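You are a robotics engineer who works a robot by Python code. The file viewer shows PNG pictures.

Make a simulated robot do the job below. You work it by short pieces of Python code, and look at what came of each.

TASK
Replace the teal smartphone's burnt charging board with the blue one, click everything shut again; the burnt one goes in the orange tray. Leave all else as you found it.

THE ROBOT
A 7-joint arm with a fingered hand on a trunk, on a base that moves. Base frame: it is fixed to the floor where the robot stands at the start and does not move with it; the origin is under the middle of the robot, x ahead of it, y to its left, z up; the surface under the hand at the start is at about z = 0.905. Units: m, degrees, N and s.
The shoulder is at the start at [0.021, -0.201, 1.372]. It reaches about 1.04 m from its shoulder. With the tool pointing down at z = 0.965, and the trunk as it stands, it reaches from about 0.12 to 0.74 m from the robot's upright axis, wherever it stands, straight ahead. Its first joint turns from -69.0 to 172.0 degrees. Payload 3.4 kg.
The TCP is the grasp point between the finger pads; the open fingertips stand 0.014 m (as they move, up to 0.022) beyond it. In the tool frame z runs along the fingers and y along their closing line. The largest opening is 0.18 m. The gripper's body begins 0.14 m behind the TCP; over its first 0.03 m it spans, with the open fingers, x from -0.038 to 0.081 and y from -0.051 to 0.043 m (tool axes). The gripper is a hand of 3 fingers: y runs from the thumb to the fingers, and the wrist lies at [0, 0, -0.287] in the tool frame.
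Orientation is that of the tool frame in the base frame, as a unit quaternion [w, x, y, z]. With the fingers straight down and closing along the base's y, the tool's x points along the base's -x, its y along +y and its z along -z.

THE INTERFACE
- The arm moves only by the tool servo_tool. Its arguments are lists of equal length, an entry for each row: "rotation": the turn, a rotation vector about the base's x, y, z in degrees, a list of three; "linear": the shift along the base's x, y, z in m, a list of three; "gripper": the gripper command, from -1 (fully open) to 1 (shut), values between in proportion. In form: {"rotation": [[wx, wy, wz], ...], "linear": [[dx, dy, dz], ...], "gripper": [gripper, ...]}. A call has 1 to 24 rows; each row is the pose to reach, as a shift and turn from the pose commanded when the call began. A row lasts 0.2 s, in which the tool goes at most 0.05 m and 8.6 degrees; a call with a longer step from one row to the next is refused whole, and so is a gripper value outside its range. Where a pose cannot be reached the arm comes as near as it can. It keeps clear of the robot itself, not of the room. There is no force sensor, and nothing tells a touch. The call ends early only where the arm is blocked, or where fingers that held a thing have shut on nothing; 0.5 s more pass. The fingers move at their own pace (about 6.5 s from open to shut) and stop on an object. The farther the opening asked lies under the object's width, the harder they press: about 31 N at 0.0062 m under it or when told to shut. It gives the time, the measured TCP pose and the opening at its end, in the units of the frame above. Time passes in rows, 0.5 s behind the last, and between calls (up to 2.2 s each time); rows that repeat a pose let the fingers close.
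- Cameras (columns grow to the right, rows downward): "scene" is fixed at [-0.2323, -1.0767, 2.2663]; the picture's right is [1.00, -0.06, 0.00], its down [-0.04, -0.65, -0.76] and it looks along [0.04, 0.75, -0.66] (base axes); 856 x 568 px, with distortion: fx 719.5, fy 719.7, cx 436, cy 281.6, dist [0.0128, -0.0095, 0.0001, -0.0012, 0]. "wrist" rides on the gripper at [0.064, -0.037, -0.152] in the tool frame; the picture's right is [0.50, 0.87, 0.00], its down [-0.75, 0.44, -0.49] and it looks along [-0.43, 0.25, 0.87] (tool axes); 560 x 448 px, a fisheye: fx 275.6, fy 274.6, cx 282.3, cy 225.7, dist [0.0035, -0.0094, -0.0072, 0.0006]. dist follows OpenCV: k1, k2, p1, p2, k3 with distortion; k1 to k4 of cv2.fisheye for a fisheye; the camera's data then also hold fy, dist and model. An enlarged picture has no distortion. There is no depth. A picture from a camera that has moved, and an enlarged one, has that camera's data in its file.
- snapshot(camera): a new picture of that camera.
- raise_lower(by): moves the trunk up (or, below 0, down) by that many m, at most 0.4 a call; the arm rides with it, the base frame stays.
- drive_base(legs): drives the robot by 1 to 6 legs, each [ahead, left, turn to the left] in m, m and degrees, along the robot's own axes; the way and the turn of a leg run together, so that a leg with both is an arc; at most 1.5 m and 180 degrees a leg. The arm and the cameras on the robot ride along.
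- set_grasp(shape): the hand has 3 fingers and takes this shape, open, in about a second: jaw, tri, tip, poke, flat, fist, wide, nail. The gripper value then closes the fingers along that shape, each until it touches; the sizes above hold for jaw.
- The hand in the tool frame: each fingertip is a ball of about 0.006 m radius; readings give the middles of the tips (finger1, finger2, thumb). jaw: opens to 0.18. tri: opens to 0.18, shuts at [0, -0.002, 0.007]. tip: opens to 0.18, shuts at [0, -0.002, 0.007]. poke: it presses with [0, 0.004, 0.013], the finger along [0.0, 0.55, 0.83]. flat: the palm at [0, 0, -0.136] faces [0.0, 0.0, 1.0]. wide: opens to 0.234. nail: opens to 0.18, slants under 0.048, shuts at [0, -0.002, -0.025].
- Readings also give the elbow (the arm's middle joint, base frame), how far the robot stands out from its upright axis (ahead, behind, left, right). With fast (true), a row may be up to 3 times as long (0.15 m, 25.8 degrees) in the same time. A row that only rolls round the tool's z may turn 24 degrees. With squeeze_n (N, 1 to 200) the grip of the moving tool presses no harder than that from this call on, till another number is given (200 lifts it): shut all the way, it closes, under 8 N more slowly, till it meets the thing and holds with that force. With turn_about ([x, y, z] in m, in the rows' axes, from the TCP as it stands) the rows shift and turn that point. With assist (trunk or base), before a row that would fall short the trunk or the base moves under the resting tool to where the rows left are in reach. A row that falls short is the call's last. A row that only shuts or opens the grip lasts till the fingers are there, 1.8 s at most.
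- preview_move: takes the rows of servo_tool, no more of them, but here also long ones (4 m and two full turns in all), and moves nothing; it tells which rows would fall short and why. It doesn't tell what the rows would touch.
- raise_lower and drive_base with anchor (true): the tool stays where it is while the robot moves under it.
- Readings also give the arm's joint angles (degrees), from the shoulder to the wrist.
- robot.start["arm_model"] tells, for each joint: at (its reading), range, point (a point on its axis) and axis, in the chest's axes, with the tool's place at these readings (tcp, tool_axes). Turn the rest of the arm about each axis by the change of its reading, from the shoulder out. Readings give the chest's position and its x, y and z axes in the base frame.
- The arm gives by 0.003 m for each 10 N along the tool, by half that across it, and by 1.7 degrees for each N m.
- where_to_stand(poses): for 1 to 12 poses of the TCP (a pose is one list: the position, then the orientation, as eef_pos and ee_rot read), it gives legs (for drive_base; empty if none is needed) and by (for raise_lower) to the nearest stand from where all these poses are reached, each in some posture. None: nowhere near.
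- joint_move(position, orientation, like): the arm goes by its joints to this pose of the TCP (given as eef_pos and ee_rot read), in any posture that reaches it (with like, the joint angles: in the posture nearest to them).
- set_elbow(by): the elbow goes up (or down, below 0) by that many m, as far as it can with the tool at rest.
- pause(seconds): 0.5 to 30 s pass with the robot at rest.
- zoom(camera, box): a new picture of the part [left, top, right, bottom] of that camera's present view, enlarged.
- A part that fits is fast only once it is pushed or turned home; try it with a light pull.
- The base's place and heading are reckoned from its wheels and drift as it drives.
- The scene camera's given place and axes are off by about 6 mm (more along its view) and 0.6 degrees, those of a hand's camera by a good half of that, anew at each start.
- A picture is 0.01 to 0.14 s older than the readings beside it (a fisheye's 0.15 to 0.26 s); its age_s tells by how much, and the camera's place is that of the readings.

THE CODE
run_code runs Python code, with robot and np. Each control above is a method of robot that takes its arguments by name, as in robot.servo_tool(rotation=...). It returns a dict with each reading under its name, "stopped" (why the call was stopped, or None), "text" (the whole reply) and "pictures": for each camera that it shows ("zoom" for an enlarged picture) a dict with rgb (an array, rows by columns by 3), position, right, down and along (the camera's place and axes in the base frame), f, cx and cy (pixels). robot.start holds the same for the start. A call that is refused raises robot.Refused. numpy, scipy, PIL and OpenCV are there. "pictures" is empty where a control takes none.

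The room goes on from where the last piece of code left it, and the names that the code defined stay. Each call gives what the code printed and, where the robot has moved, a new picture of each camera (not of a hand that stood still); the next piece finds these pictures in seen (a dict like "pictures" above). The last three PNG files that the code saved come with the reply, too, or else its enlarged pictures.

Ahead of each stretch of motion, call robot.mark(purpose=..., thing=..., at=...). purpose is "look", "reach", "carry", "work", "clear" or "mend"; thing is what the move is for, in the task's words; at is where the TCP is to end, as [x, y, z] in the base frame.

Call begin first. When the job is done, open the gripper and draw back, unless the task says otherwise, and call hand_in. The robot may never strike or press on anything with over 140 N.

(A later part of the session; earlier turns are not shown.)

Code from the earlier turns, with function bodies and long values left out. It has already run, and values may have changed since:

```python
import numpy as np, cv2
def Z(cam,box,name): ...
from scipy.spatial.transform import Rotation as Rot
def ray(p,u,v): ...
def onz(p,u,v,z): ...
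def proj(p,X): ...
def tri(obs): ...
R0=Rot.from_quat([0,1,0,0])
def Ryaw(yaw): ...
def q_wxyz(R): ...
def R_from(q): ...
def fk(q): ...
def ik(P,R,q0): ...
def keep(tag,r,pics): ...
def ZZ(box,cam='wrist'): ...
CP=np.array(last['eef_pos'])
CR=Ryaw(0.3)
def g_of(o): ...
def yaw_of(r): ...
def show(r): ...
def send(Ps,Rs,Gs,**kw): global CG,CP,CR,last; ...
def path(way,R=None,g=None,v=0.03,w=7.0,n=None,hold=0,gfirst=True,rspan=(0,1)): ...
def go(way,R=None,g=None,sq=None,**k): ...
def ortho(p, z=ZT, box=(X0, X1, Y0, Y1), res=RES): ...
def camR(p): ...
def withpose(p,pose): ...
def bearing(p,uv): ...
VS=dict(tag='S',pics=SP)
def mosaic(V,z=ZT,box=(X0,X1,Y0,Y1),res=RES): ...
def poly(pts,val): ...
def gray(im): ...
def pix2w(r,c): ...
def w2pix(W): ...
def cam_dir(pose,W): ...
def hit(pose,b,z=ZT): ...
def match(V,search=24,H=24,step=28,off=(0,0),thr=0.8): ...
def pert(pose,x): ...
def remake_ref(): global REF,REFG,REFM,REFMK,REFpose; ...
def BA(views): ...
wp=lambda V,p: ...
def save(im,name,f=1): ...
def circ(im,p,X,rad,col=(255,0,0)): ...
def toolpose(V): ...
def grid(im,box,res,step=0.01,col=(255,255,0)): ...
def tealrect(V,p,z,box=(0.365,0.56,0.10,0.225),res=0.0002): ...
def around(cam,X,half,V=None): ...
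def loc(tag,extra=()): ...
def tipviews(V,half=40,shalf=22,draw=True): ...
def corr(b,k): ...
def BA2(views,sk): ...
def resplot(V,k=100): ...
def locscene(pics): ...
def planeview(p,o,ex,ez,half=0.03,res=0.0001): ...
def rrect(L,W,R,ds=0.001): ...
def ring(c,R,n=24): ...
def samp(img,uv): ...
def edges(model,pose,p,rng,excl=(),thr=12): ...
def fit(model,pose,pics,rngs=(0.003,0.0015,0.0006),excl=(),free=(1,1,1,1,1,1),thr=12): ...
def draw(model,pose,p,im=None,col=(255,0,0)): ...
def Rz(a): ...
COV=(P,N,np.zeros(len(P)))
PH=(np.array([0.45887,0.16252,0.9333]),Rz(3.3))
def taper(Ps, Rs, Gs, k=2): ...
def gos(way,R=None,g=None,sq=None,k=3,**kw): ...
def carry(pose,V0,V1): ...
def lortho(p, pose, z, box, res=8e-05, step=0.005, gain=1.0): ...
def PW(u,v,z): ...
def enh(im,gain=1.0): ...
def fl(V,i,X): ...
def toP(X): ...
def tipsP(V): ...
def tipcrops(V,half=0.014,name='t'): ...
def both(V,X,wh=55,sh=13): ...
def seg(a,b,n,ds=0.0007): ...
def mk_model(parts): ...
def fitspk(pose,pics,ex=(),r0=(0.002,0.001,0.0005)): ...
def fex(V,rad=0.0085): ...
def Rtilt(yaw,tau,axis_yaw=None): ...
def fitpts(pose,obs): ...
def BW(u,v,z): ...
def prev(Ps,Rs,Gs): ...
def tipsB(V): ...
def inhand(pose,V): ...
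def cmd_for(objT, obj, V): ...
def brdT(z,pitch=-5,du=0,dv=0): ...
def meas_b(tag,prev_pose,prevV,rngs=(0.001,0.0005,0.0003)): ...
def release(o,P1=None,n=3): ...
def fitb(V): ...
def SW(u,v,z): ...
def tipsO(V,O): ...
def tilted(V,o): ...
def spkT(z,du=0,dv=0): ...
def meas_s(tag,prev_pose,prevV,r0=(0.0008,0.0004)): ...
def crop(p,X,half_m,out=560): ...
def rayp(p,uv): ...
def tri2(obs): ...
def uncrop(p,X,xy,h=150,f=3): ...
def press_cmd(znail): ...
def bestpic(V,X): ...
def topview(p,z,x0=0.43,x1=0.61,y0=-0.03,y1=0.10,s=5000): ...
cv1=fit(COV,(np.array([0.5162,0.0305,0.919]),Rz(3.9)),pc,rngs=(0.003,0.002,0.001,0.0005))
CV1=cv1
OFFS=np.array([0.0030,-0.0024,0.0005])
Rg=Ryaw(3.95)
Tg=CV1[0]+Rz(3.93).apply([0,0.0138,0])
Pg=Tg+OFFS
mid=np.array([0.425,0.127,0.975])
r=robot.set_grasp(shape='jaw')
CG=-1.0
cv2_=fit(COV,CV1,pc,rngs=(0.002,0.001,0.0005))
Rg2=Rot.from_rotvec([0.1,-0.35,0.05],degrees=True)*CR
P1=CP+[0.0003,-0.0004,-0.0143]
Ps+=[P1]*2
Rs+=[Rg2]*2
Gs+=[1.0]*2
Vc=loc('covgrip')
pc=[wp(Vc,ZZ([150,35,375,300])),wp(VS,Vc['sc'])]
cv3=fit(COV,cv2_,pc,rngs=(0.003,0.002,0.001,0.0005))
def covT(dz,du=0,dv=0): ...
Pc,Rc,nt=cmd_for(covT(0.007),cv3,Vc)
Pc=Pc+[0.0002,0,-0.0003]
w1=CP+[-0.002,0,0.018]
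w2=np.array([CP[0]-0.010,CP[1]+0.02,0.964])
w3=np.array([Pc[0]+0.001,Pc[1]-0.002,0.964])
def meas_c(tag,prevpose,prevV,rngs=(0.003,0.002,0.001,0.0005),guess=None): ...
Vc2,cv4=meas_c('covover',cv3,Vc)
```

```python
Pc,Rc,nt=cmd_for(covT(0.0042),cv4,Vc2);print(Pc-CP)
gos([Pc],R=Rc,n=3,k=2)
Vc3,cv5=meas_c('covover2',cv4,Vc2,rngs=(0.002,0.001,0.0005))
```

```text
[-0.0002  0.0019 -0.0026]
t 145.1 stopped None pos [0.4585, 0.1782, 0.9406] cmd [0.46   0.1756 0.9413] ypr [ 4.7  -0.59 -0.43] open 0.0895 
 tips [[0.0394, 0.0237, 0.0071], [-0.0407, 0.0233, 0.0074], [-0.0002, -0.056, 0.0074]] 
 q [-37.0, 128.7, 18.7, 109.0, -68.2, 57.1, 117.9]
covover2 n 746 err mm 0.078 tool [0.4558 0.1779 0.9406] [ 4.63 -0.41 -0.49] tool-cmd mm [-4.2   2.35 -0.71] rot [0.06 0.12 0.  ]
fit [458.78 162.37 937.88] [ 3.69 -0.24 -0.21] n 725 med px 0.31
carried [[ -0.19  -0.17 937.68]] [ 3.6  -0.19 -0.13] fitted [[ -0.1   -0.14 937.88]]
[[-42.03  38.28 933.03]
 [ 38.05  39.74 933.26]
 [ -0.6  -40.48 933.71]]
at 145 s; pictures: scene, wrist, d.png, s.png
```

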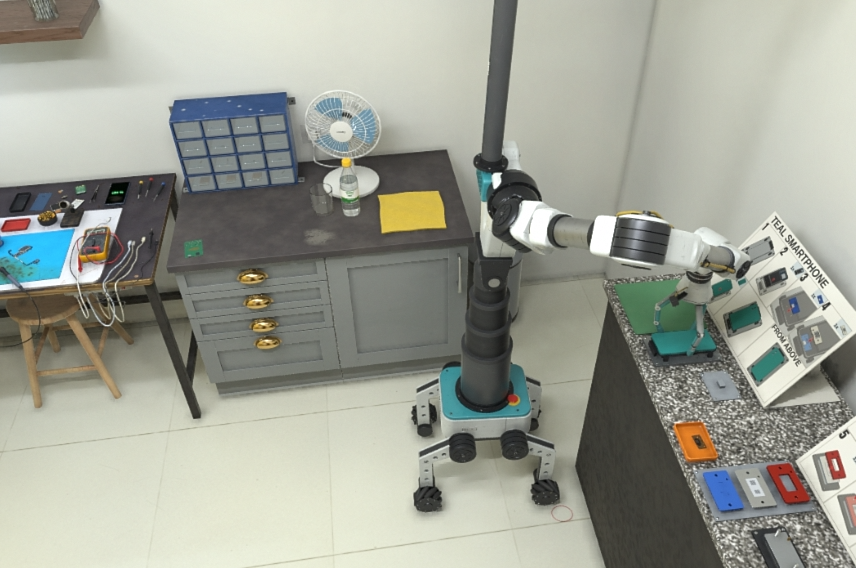

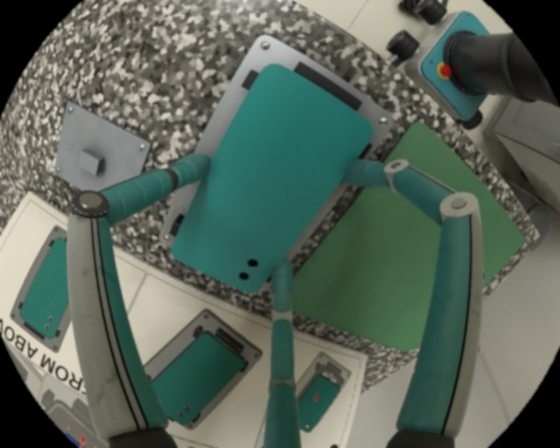

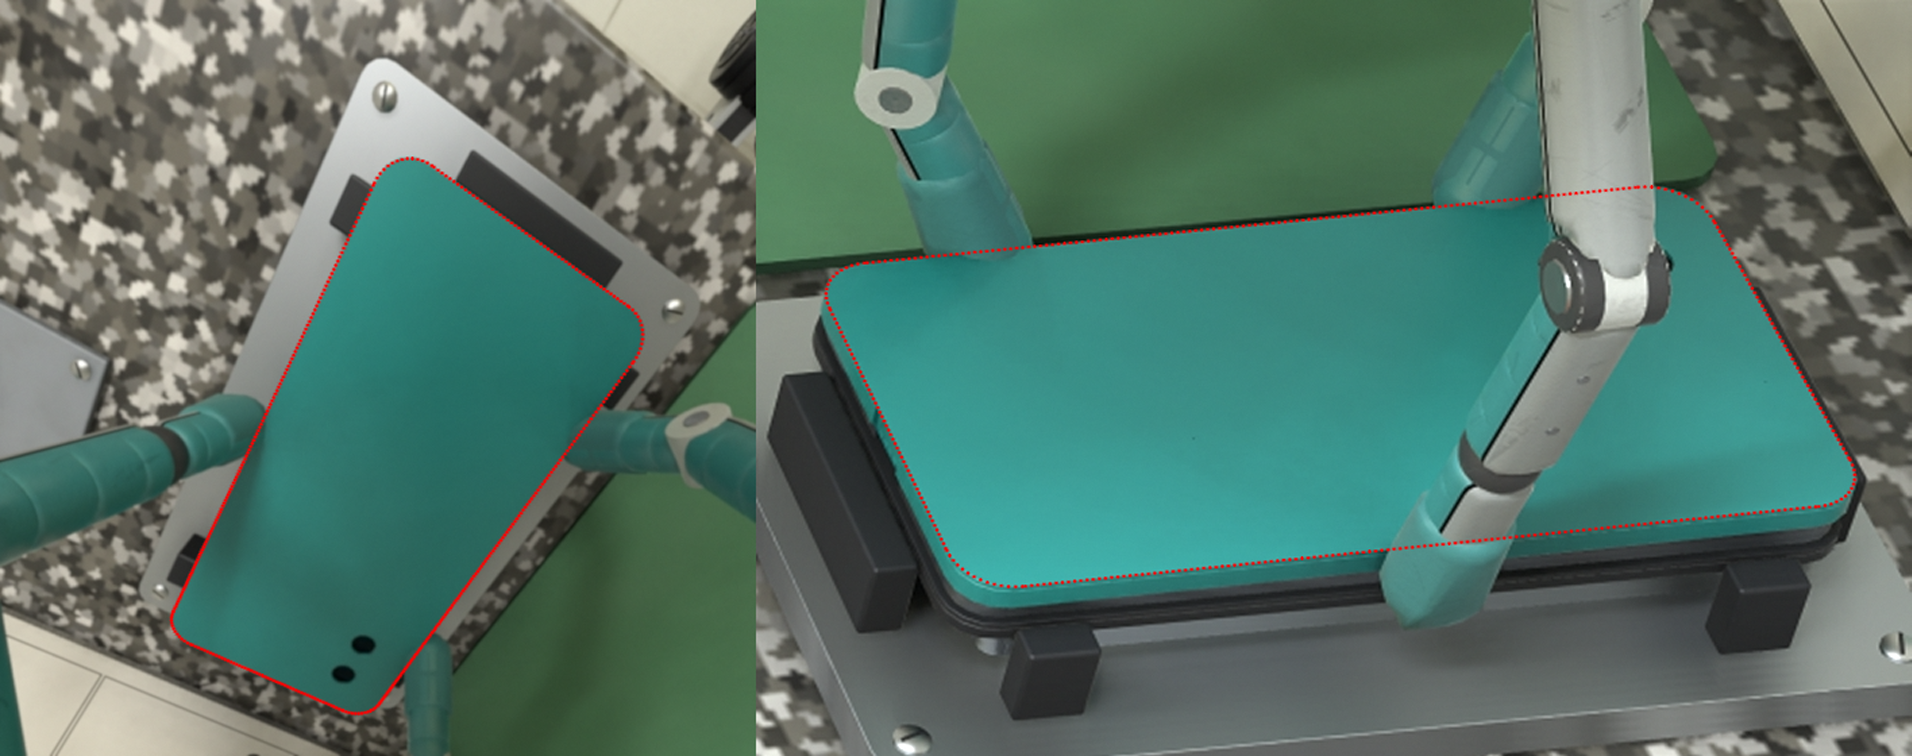

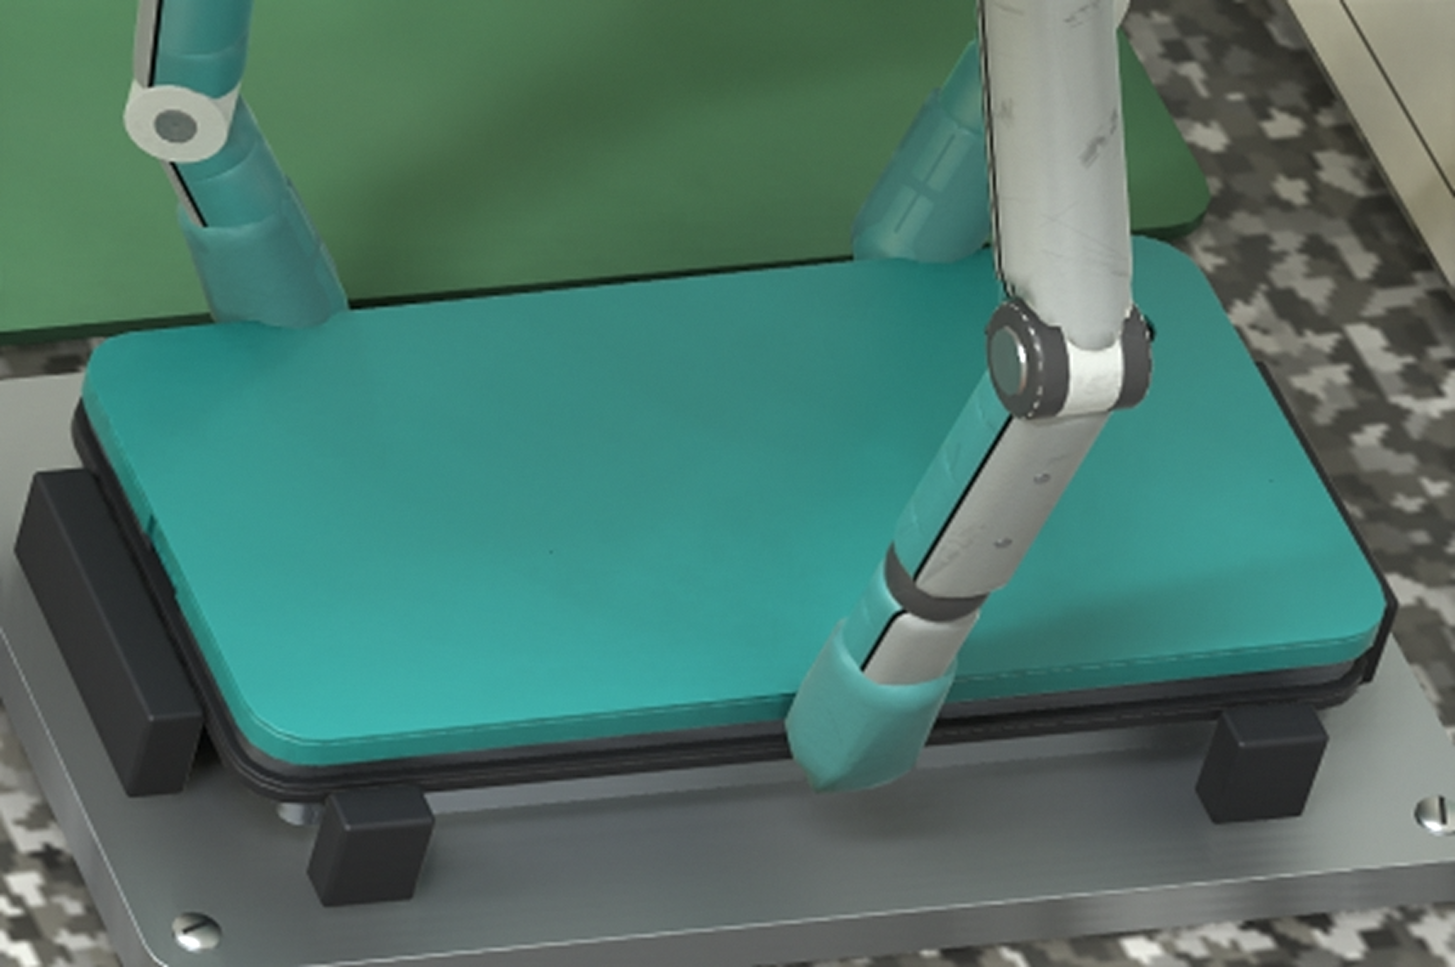

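```python
Pc,Rc,nt=cmd_for(covT(0.0003),cv5,Vc3)
rv=(Rc*CR.inv()).as_rotvec(degrees=True);Rc=Rot.from_rotvec(rv*0.7,degrees=True)*CR;print(Pc-CP,rv)
gos([Pc],R=Rc,n=5,k=2,rspan=(0,0.3))
Vc4,cv6=meas_c('covdown',cv5,Vc3,rngs=(0.002,0.001,0.0005))
```

```text
[ 0.0002  0.0002 -0.0042] [ 0.1964  0.2535 -0.3882]
t 146.6 stopped None pos [0.4583, 0.1781, 0.9367] cmd [0.4602 0.1757 0.9371] ypr [ 4.13 -0.47 -0.21] open 0.0895 
 tips [[0.0396, 0.0237, 0.0074], [-0.0407, 0.0233, 0.0074], [-0.0002, -0.056, 0.0074]] 
 q [-37.5, 128.9, 18.6, 108.8, -68.2, 56.7, 118.3]
covdown n 723 err mm 0.074 tool [0.4564 0.1783 0.9373] [ 4.1  -0.34 -0.49] tool-cmd mm [-3.8   2.59  0.15] rot [-0.07  0.   -0.25]
fit [459.14 162.68 934.62] [ 3.17 -0.06 -0.13] n 725 med px 0.26
carried [[  0.38   0.21 934.53]] [ 3.16 -0.18 -0.2 ] fitted [[  0.28   0.15 934.62]]
[[-41.4   39.01 929.43]
 [ 38.9   39.74 929.86]
 [ -0.49 -40.12 930.35]]
at 147 s; pictures: scene, wrist, d.png, s.png
```

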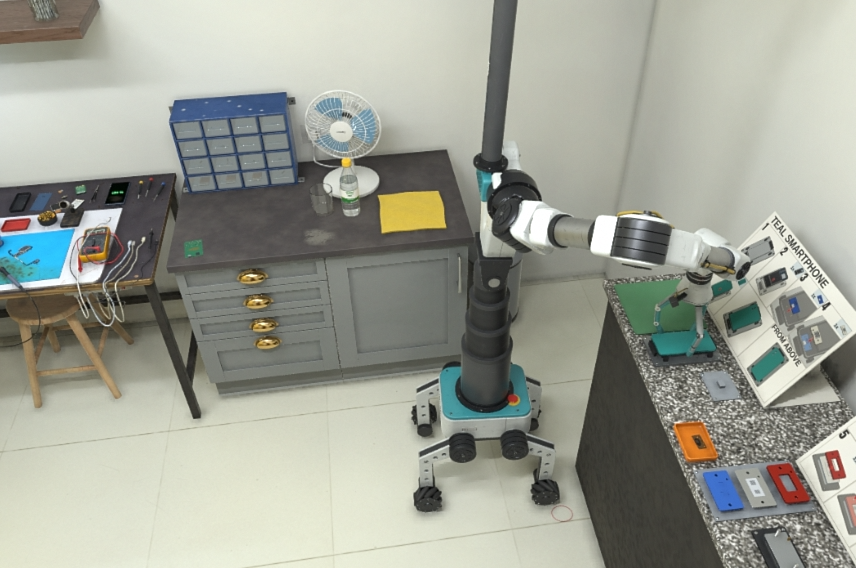

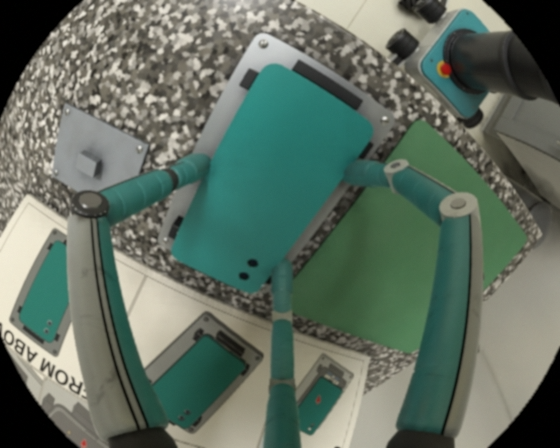

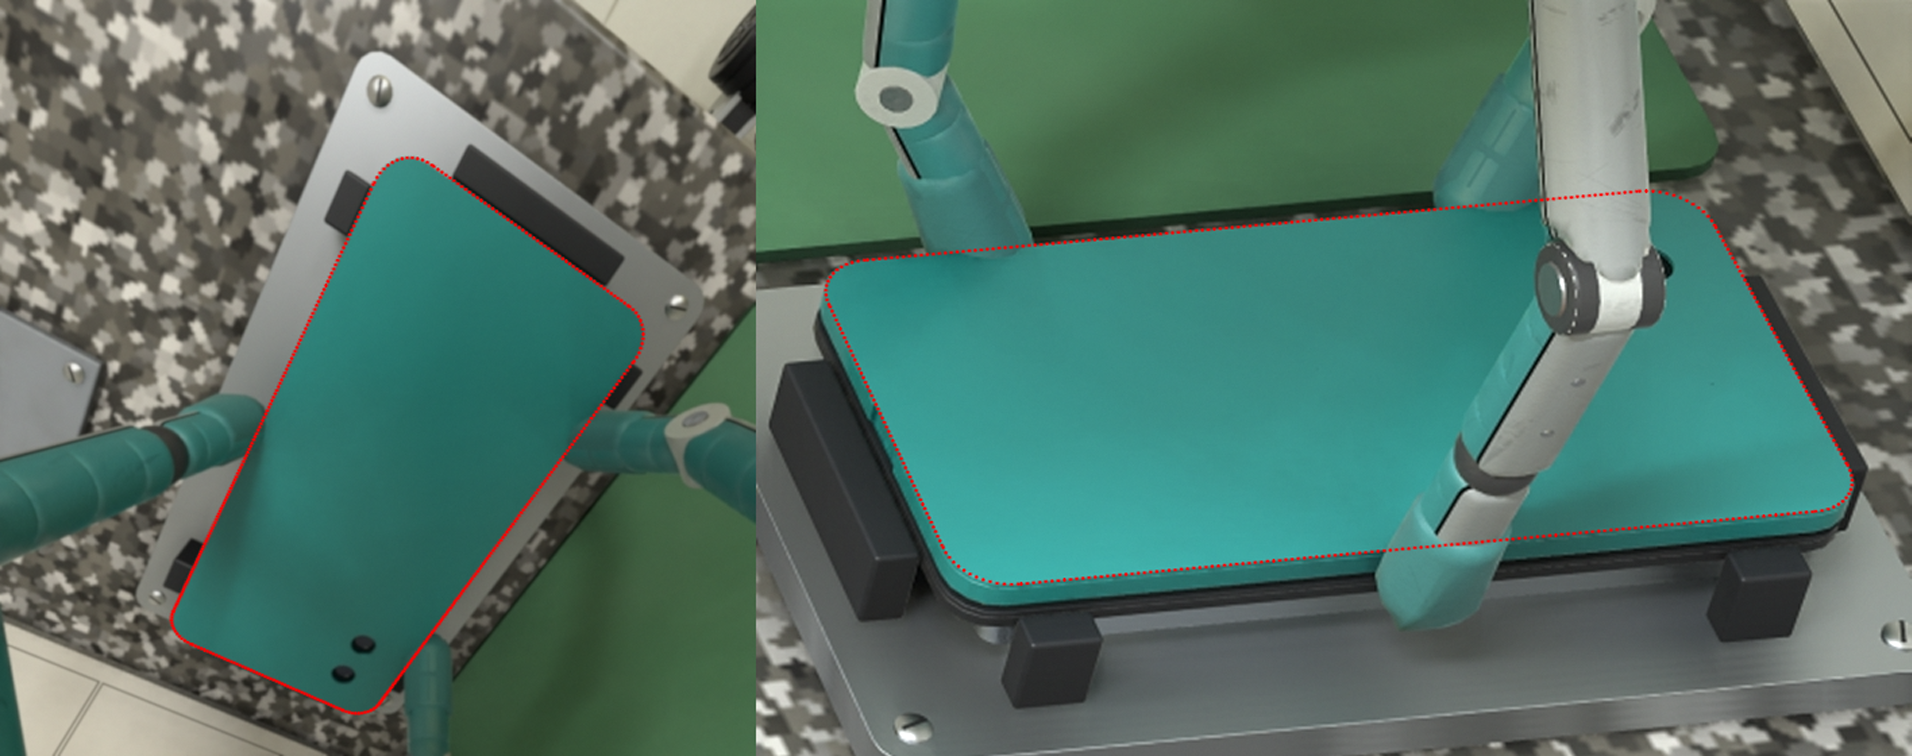

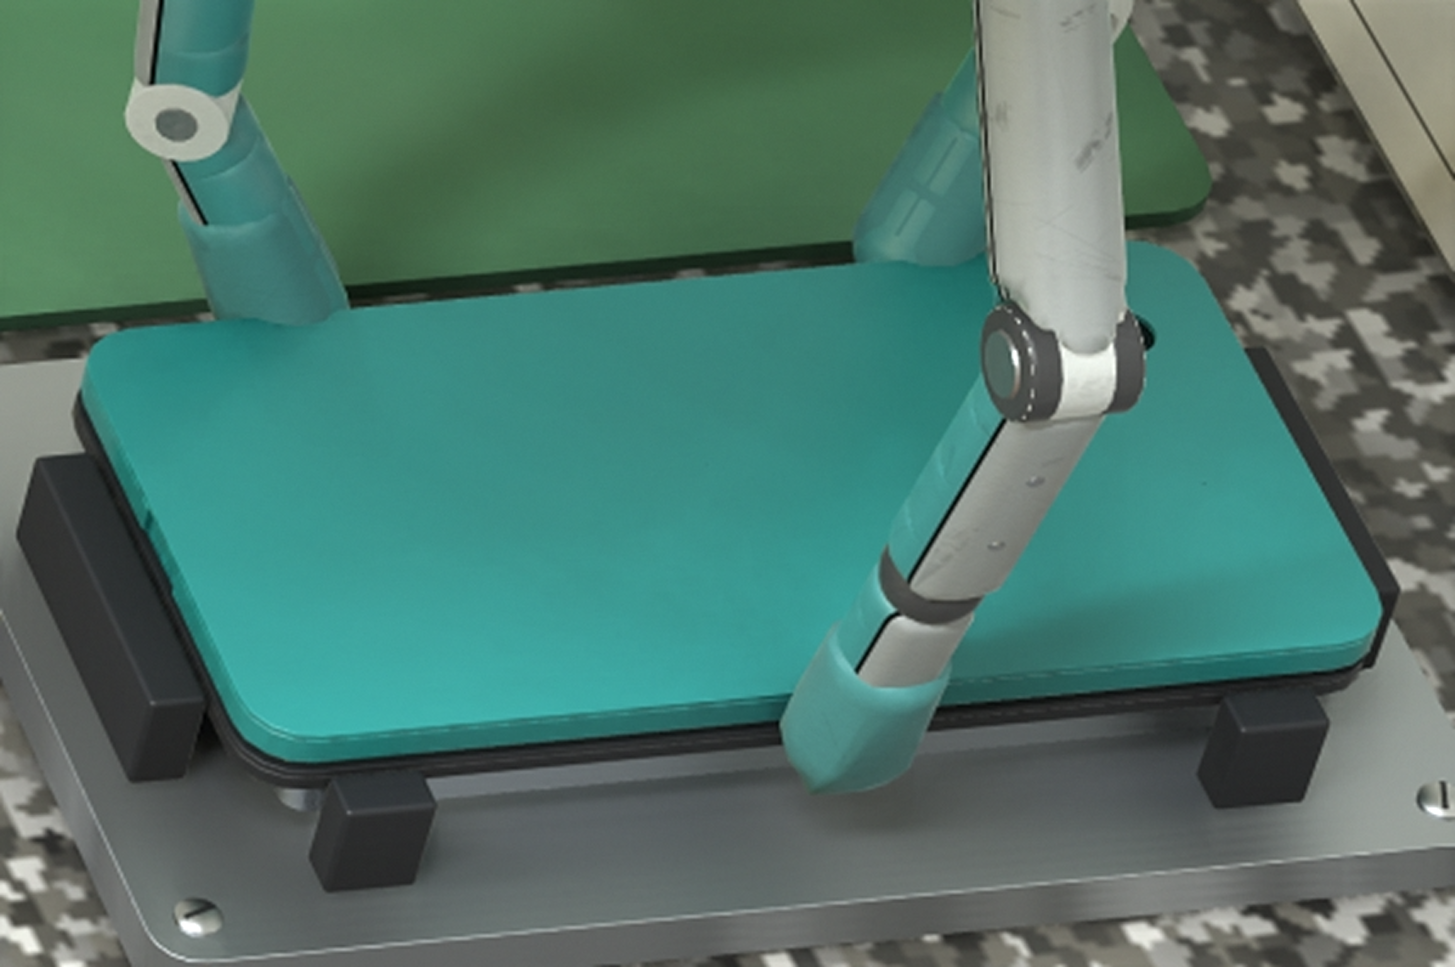

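```python
robot.mark(purpose='clear',thing="the teal smartphone's back cover",at=[float(x) for x in CP+[0,0,0.018]])
r=release(0.099,P1=CP+[0,0.0003,0.0006],n=3)
Vc5,cv7=meas_c('covrel',cv6,Vc4,rngs=(0.002,0.001,0.0005),guess=cv6)
tipviews(Vc5,shalf=26)
```

```text
t 148.3 stopped None pos [0.4587, 0.1779, 0.9364] cmd [0.4602 0.176  0.9377] ypr [ 4.13 -0.47 -0.21] open 0.0961 
 tips [[0.0433, 0.0274, 0.0073], [-0.0465, 0.0261, 0.0067], [0.0, -0.057, 0.0071]] 
 q [-37.5, 128.9, 18.6, 108.8, -68.2, 56.6, 118.3]
t 148.9 stopped None pos [0.4586, 0.1781, 0.9365] cmd [0.4602 0.176  0.9377] ypr [ 4.13 -0.47 -0.21] open 0.0961 
 tips [[0.0443, 0.0268, 0.0064], [-0.0457, 0.0266, 0.0062], [0.0, -0.057, 0.0071]] 
 q [-37.5, 128.9, 18.6, 108.9, -68.2, 56.6, 118.4]
t 149.3 stopped None pos [0.4587, 0.1782, 0.9366] cmd [0.4602 0.176  0.9377] ypr [ 4.13 -0.47 -0.21] open 0.0968 
 tips [[0.0443, 0.0268, 0.0064], [-0.0471, 0.0277, 0.0066], [0.0, -0.057, 0.0071]] 
 q [-37.5, 128.9, 18.6, 108.9, -68.1, 56.6, 118.4]
t 150.2 stopped None pos [0.4591, 0.1782, 0.9377] cmd [0.4602 0.176  0.9377] ypr [ 4.13 -0.47 -0.21] open 0.0968 
 tips [[0.0443, 0.0268, 0.0064], [-0.0471, 0.0277, 0.0066], [0.0, -0.057, 0.0071]] 
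 q [-37.5, 128.9, 18.7, 108.8, -68.1, 56.6, 118.4]
covrel n 724 err mm 0.073 tool [0.457  0.1783 0.9372] [ 4.02 -0.35 -0.41] tool-cmd mm [-3.28  2.27 -0.51] rot [ 0.   -0.   -0.33]
fit [459.   162.92 934.75] [ 3.32 -0.01 -0.17] n 755 med px 0.27
carried [[  0.28   0.15 934.62]] [ 3.17 -0.06 -0.13] fitted [[  0.15   0.4  934.75]]
[[-45.58  42.07 930.34]
 [ 45.8   44.12 930.64]
 [ -0.23 -41.17 930.53]]
[[0.4109 0.2019 0.9303]
 [0.5021 0.2092 0.9306]
 [0.461  0.1214 0.9305]]
at 150 s; pictures: scene, wrist, d.png, t.png, s.png
```

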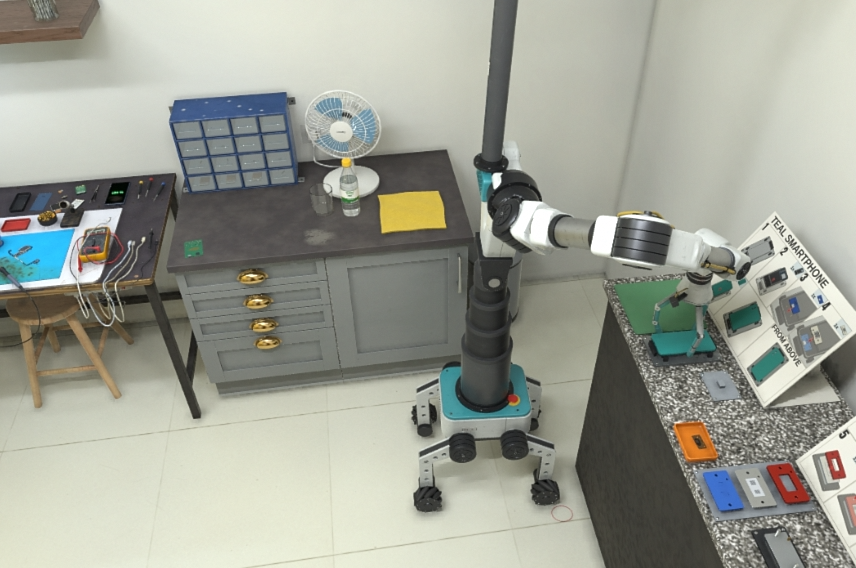

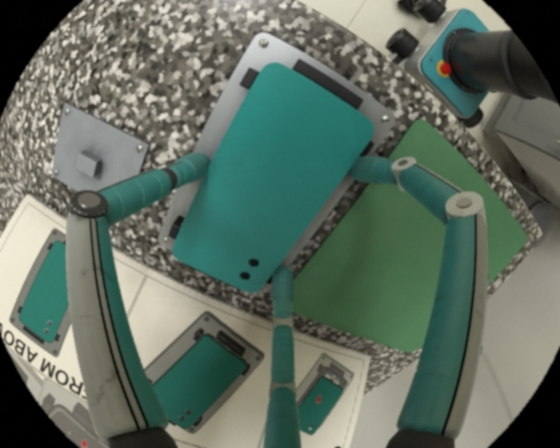

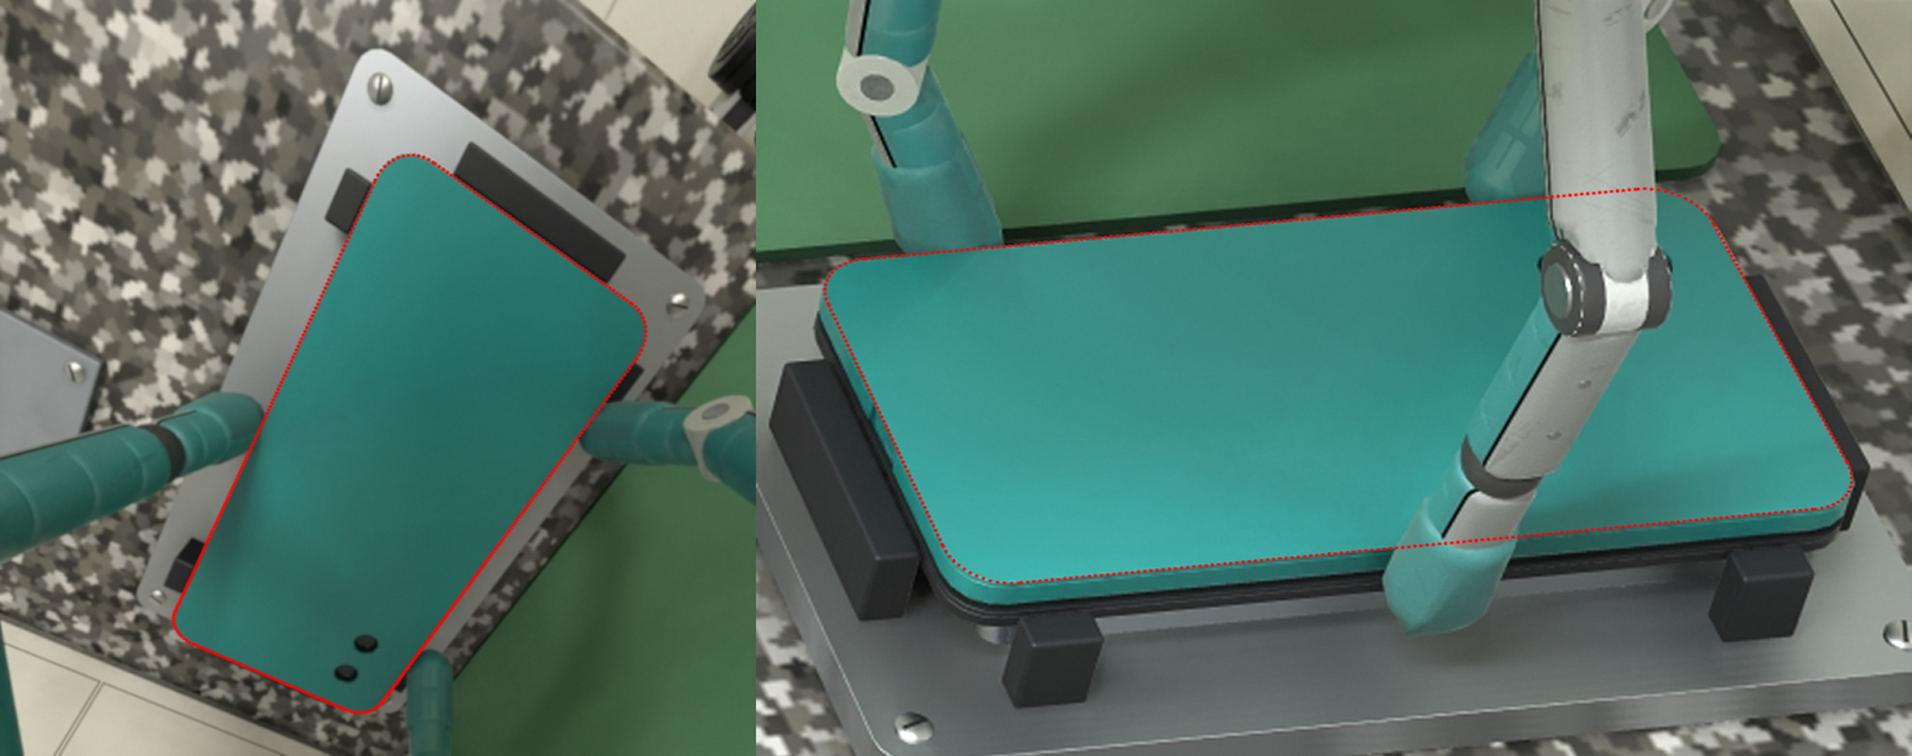

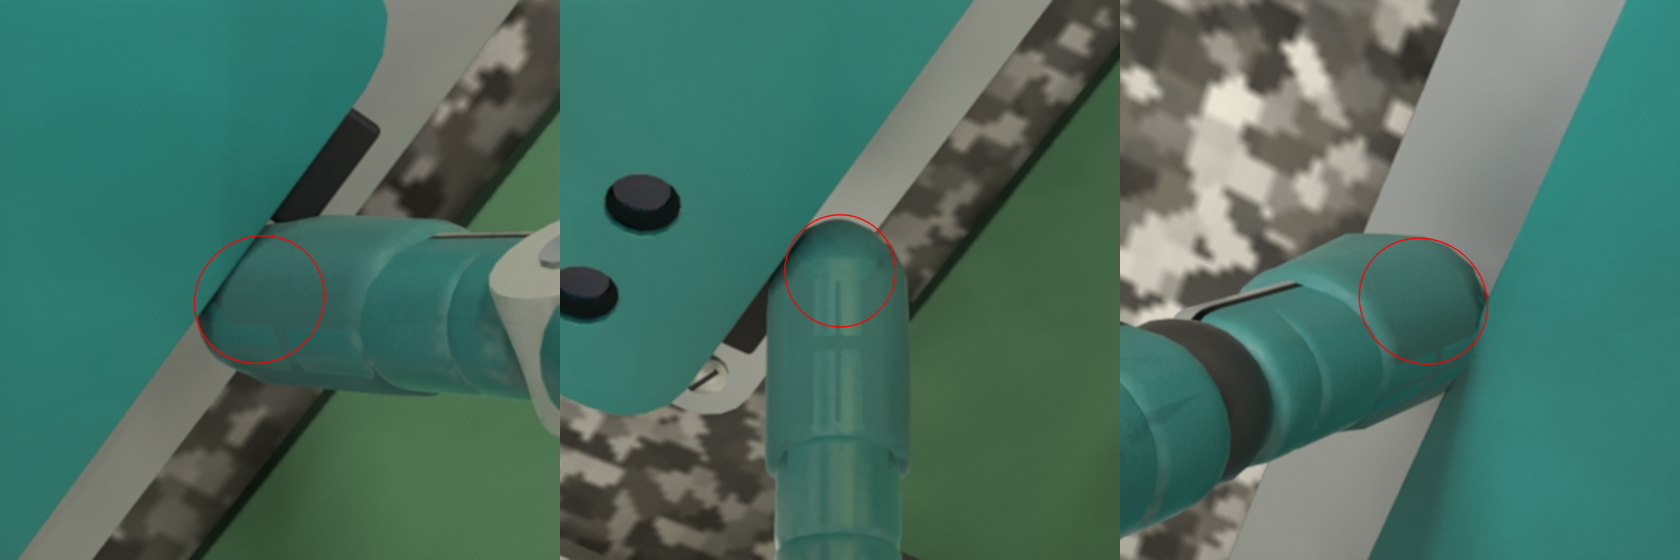

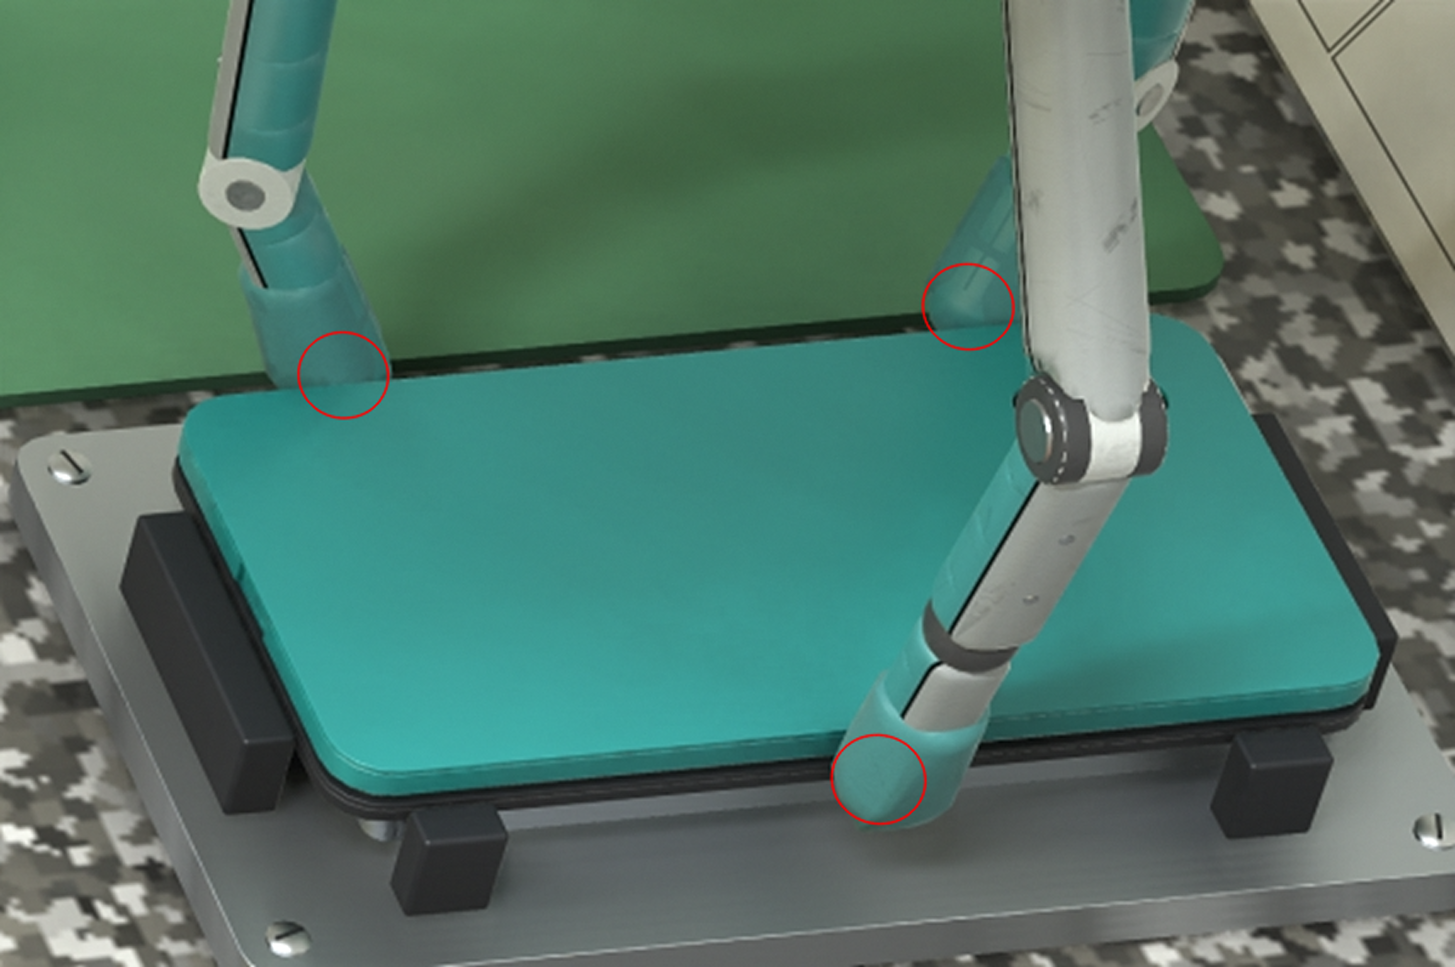

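```python
OFFC=np.array([0.0037,-0.0024,0.0006])
Rq=Rot.from_rotvec([0.1,-0.15,0],degrees=True)*Ryaw(3.8)
Ph=PW(0,0.0015,0.9347+0.014+0.005)+OFFC;print(CP,Ph)
robot.mark(purpose='reach',thing="top of the teal smartphone's back cover",at=[float(x) for x in Ph-[0,0,0.005]])
P0=CP.copy()
up=[P0+[0,0.0007*min(1,k/2),dz] for k,dz in enumerate((0.0002,0.0008,0.002,0.0045,0.009,0.014,0.0175))]
rv=(Rq*CR.inv()).as_rotvec()
fr=[0.03,0.12,0.27,0.45,0.63,0.8,0.92,0.98,1,1]
Ps=up+[up[-1]+(Ph-up[-1])*f for f in fr];Rs=[CR]*len(up)+[Rot.from_rotvec(rv*f)*CR for f in fr];Gs=[g_of(0.104)]*(len(up)+1)+[g_of(0.052)]*(len(fr)-1)
send(Ps,Rs,Gs,squeeze_n=20)
Vc6,cv8=meas_c('covhov',cv7,Vc5,rngs=(0.002,0.001,0.0005),guess=cv7)
```

```text
[0.4602 0.176  0.9377] [0.4625 0.1616 0.9543]
t 154.6 stopped None pos [0.4616, 0.1635, 0.9535] cmd [0.4625 0.1616 0.9543] ypr [3.67 0.13 0.34] open 0.0505 
 tips [[0.0283, 0.0159, 0.0066], [-0.028, 0.0159, 0.0075], [0.0003, -0.0317, 0.0081]] 
 q [-35.4, 126.1, 19.0, 107.4, -67.3, 60.5, 115.6]
covhov n 857 err mm 0.078 tool [0.4583 0.1644 0.9538] [ 3.62  0.06 -0.21] tool-cmd mm [-4.22  2.81 -0.54] rot [-0.31  0.21 -0.18]
fit [458.78 162.33 934.68] [ 3.46 -0.01  0.05] n 678 med px 0.25
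carried [[  0.15   0.4  934.75]] [ 3.32 -0.01 -0.17] fitted [[ -0.1   -0.19 934.68]]
[[-28.89  17.66 947.14]
 [ 27.4   17.97 946.17]
 [ -0.63 -29.79 945.77]]
at 155 s; pictures: scene, wrist, d.png, s.png
```

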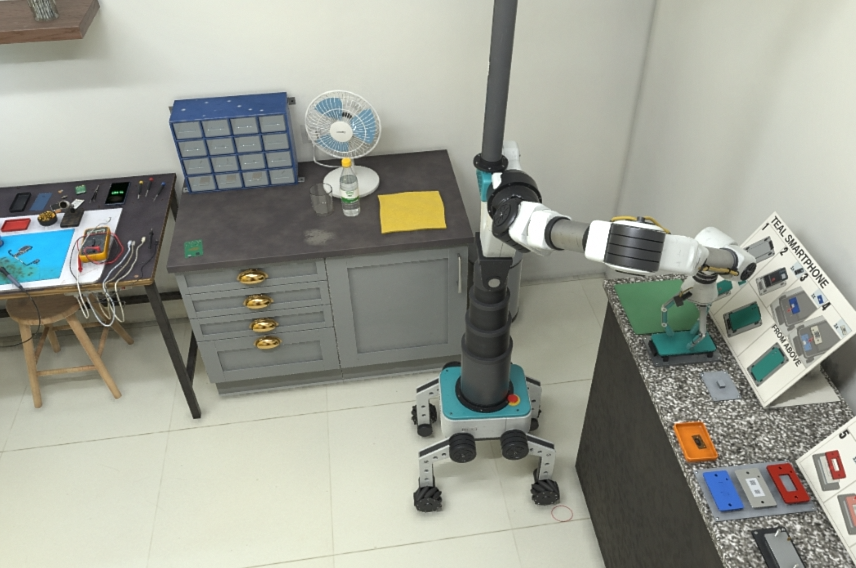

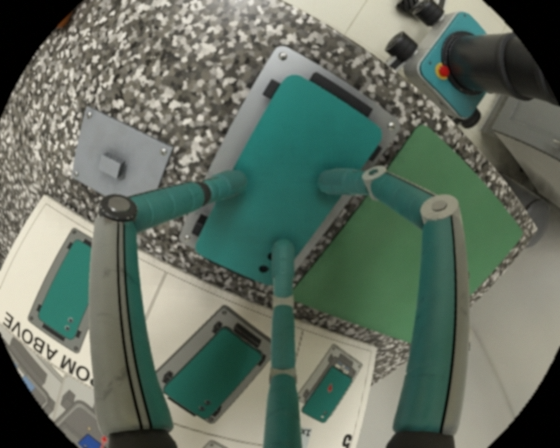

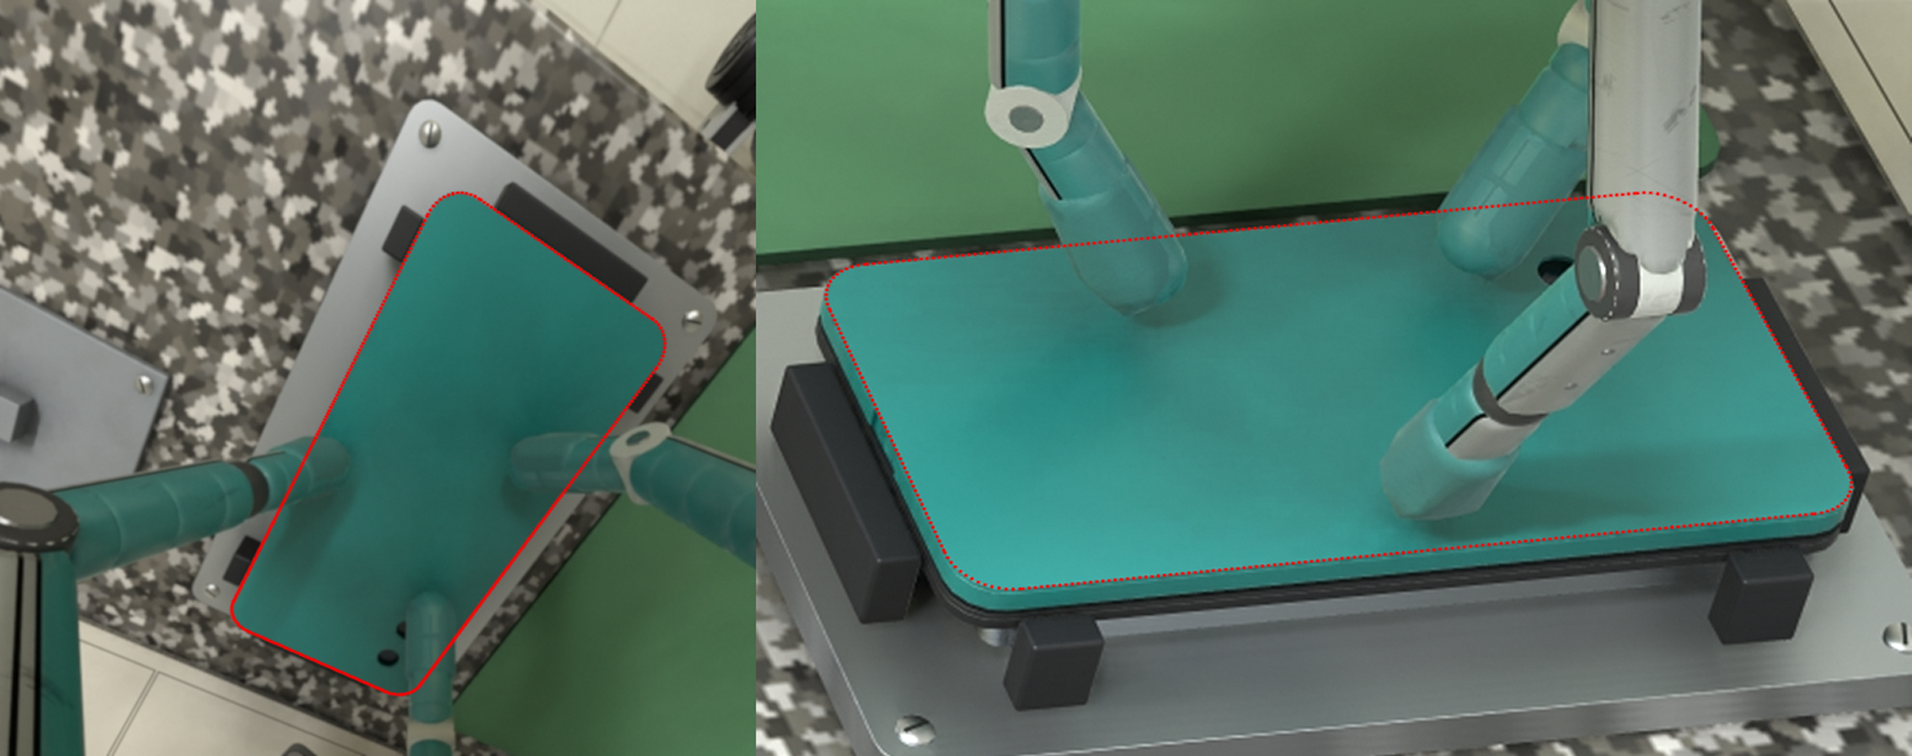

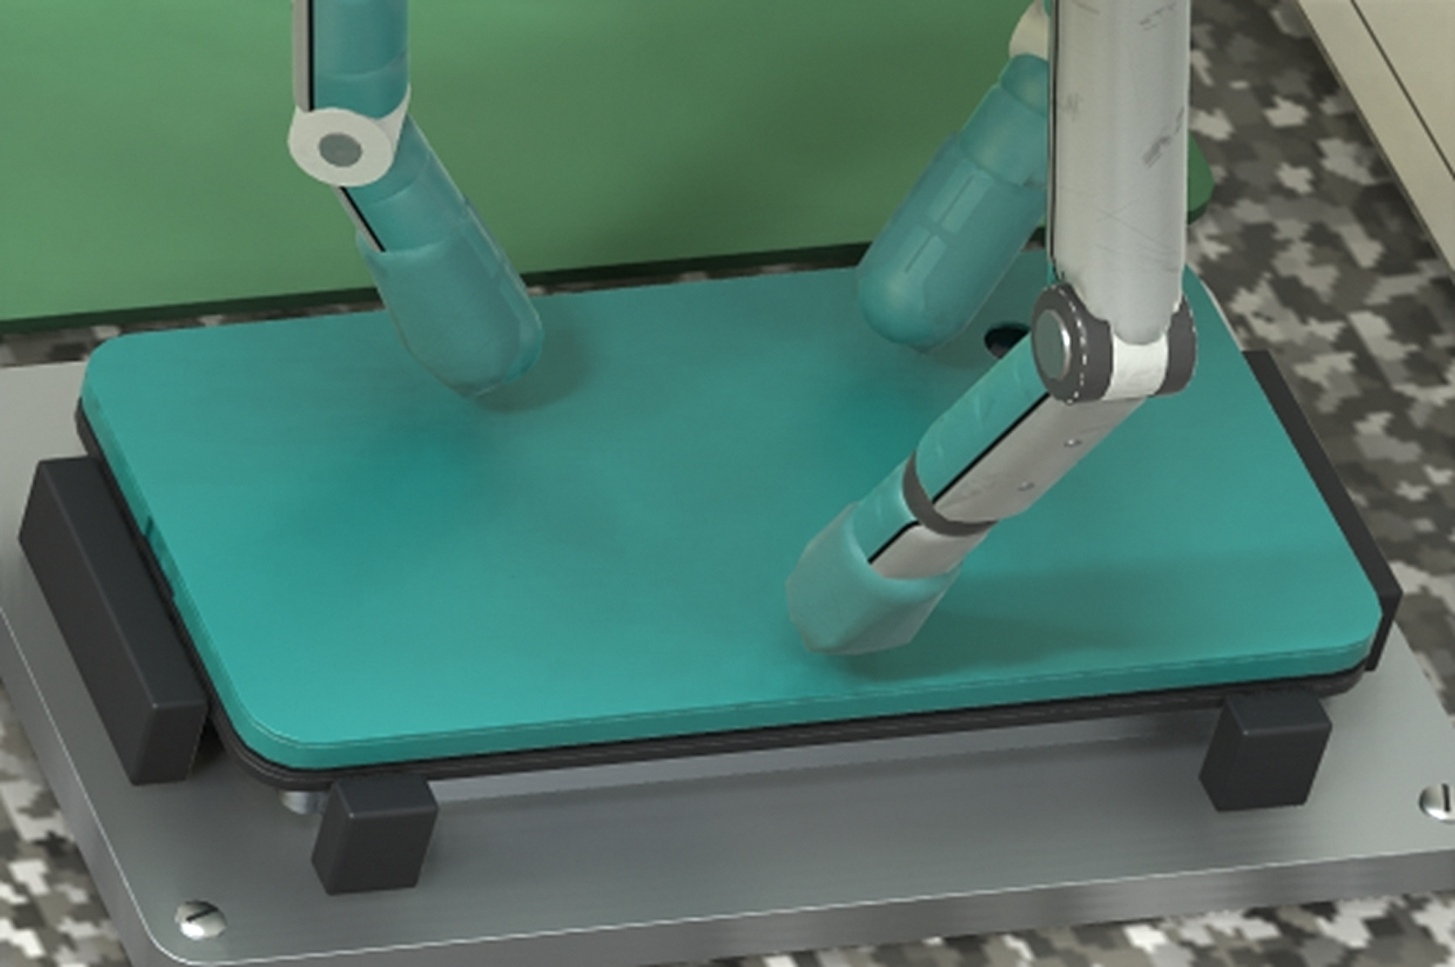

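```python
P0=CP.copy()
zs_=[0.9528,0.9505,0.9488,0.9473,0.9458,0.9443,0.9428,0.9413,0.9398,0.9388,0.9384,0.9384,0.9384]
Ps=[np.array([P0[0],P0[1],z]) for z in zs_]
robot.mark(purpose='work',thing="press the teal smartphone's back cover shut",at=[float(P0[0]),float(P0[1]),0.9474])
send(Ps,[CR]*len(Ps),[CG]*len(Ps))
Vc7,cv9=meas_c('covpress',cv8,Vc6,rngs=(0.0015,0.001,0.0005),guess=(cv8[0]-[0,0,0.0007],cv8[1]))
```

```text
t 157.3 stopped None pos [0.4617, 0.1647, 0.9466] cmd [0.4625 0.1616 0.9384] ypr [3.55 0.01 0.23] open 0.0519 
 tips [[0.0283, 0.0159, 0.0066], [-0.028, 0.0159, 0.0075], [-0.0005, -0.0319, 0.0071]] 
 q [-36.8, 126.6, 19.0, 106.7, -67.4, 59.5, 115.5]
covpress n 809 err mm 0.082 tool [0.4588 0.1647 0.947 ] [ 3.52 -0.04  0.06] tool-cmd mm [-3.72  3.12  8.58] rot [-0.04  0.11 -0.28]
fit [458.88 162.42 933.61] [ 3.48 -0.06 -0.07] n 676 med px 0.24
carried [[ -0.1   -0.19 933.98]] [ 3.46 -0.01  0.05] fitted [[  0.    -0.1  933.61]]
[[-28.34  18.01 940.38]
 [ 27.96  18.23 939.52]
 [  0.65 -29.67 939.85]]
at 157 s; pictures: scene, wrist, d.png, s.png
```

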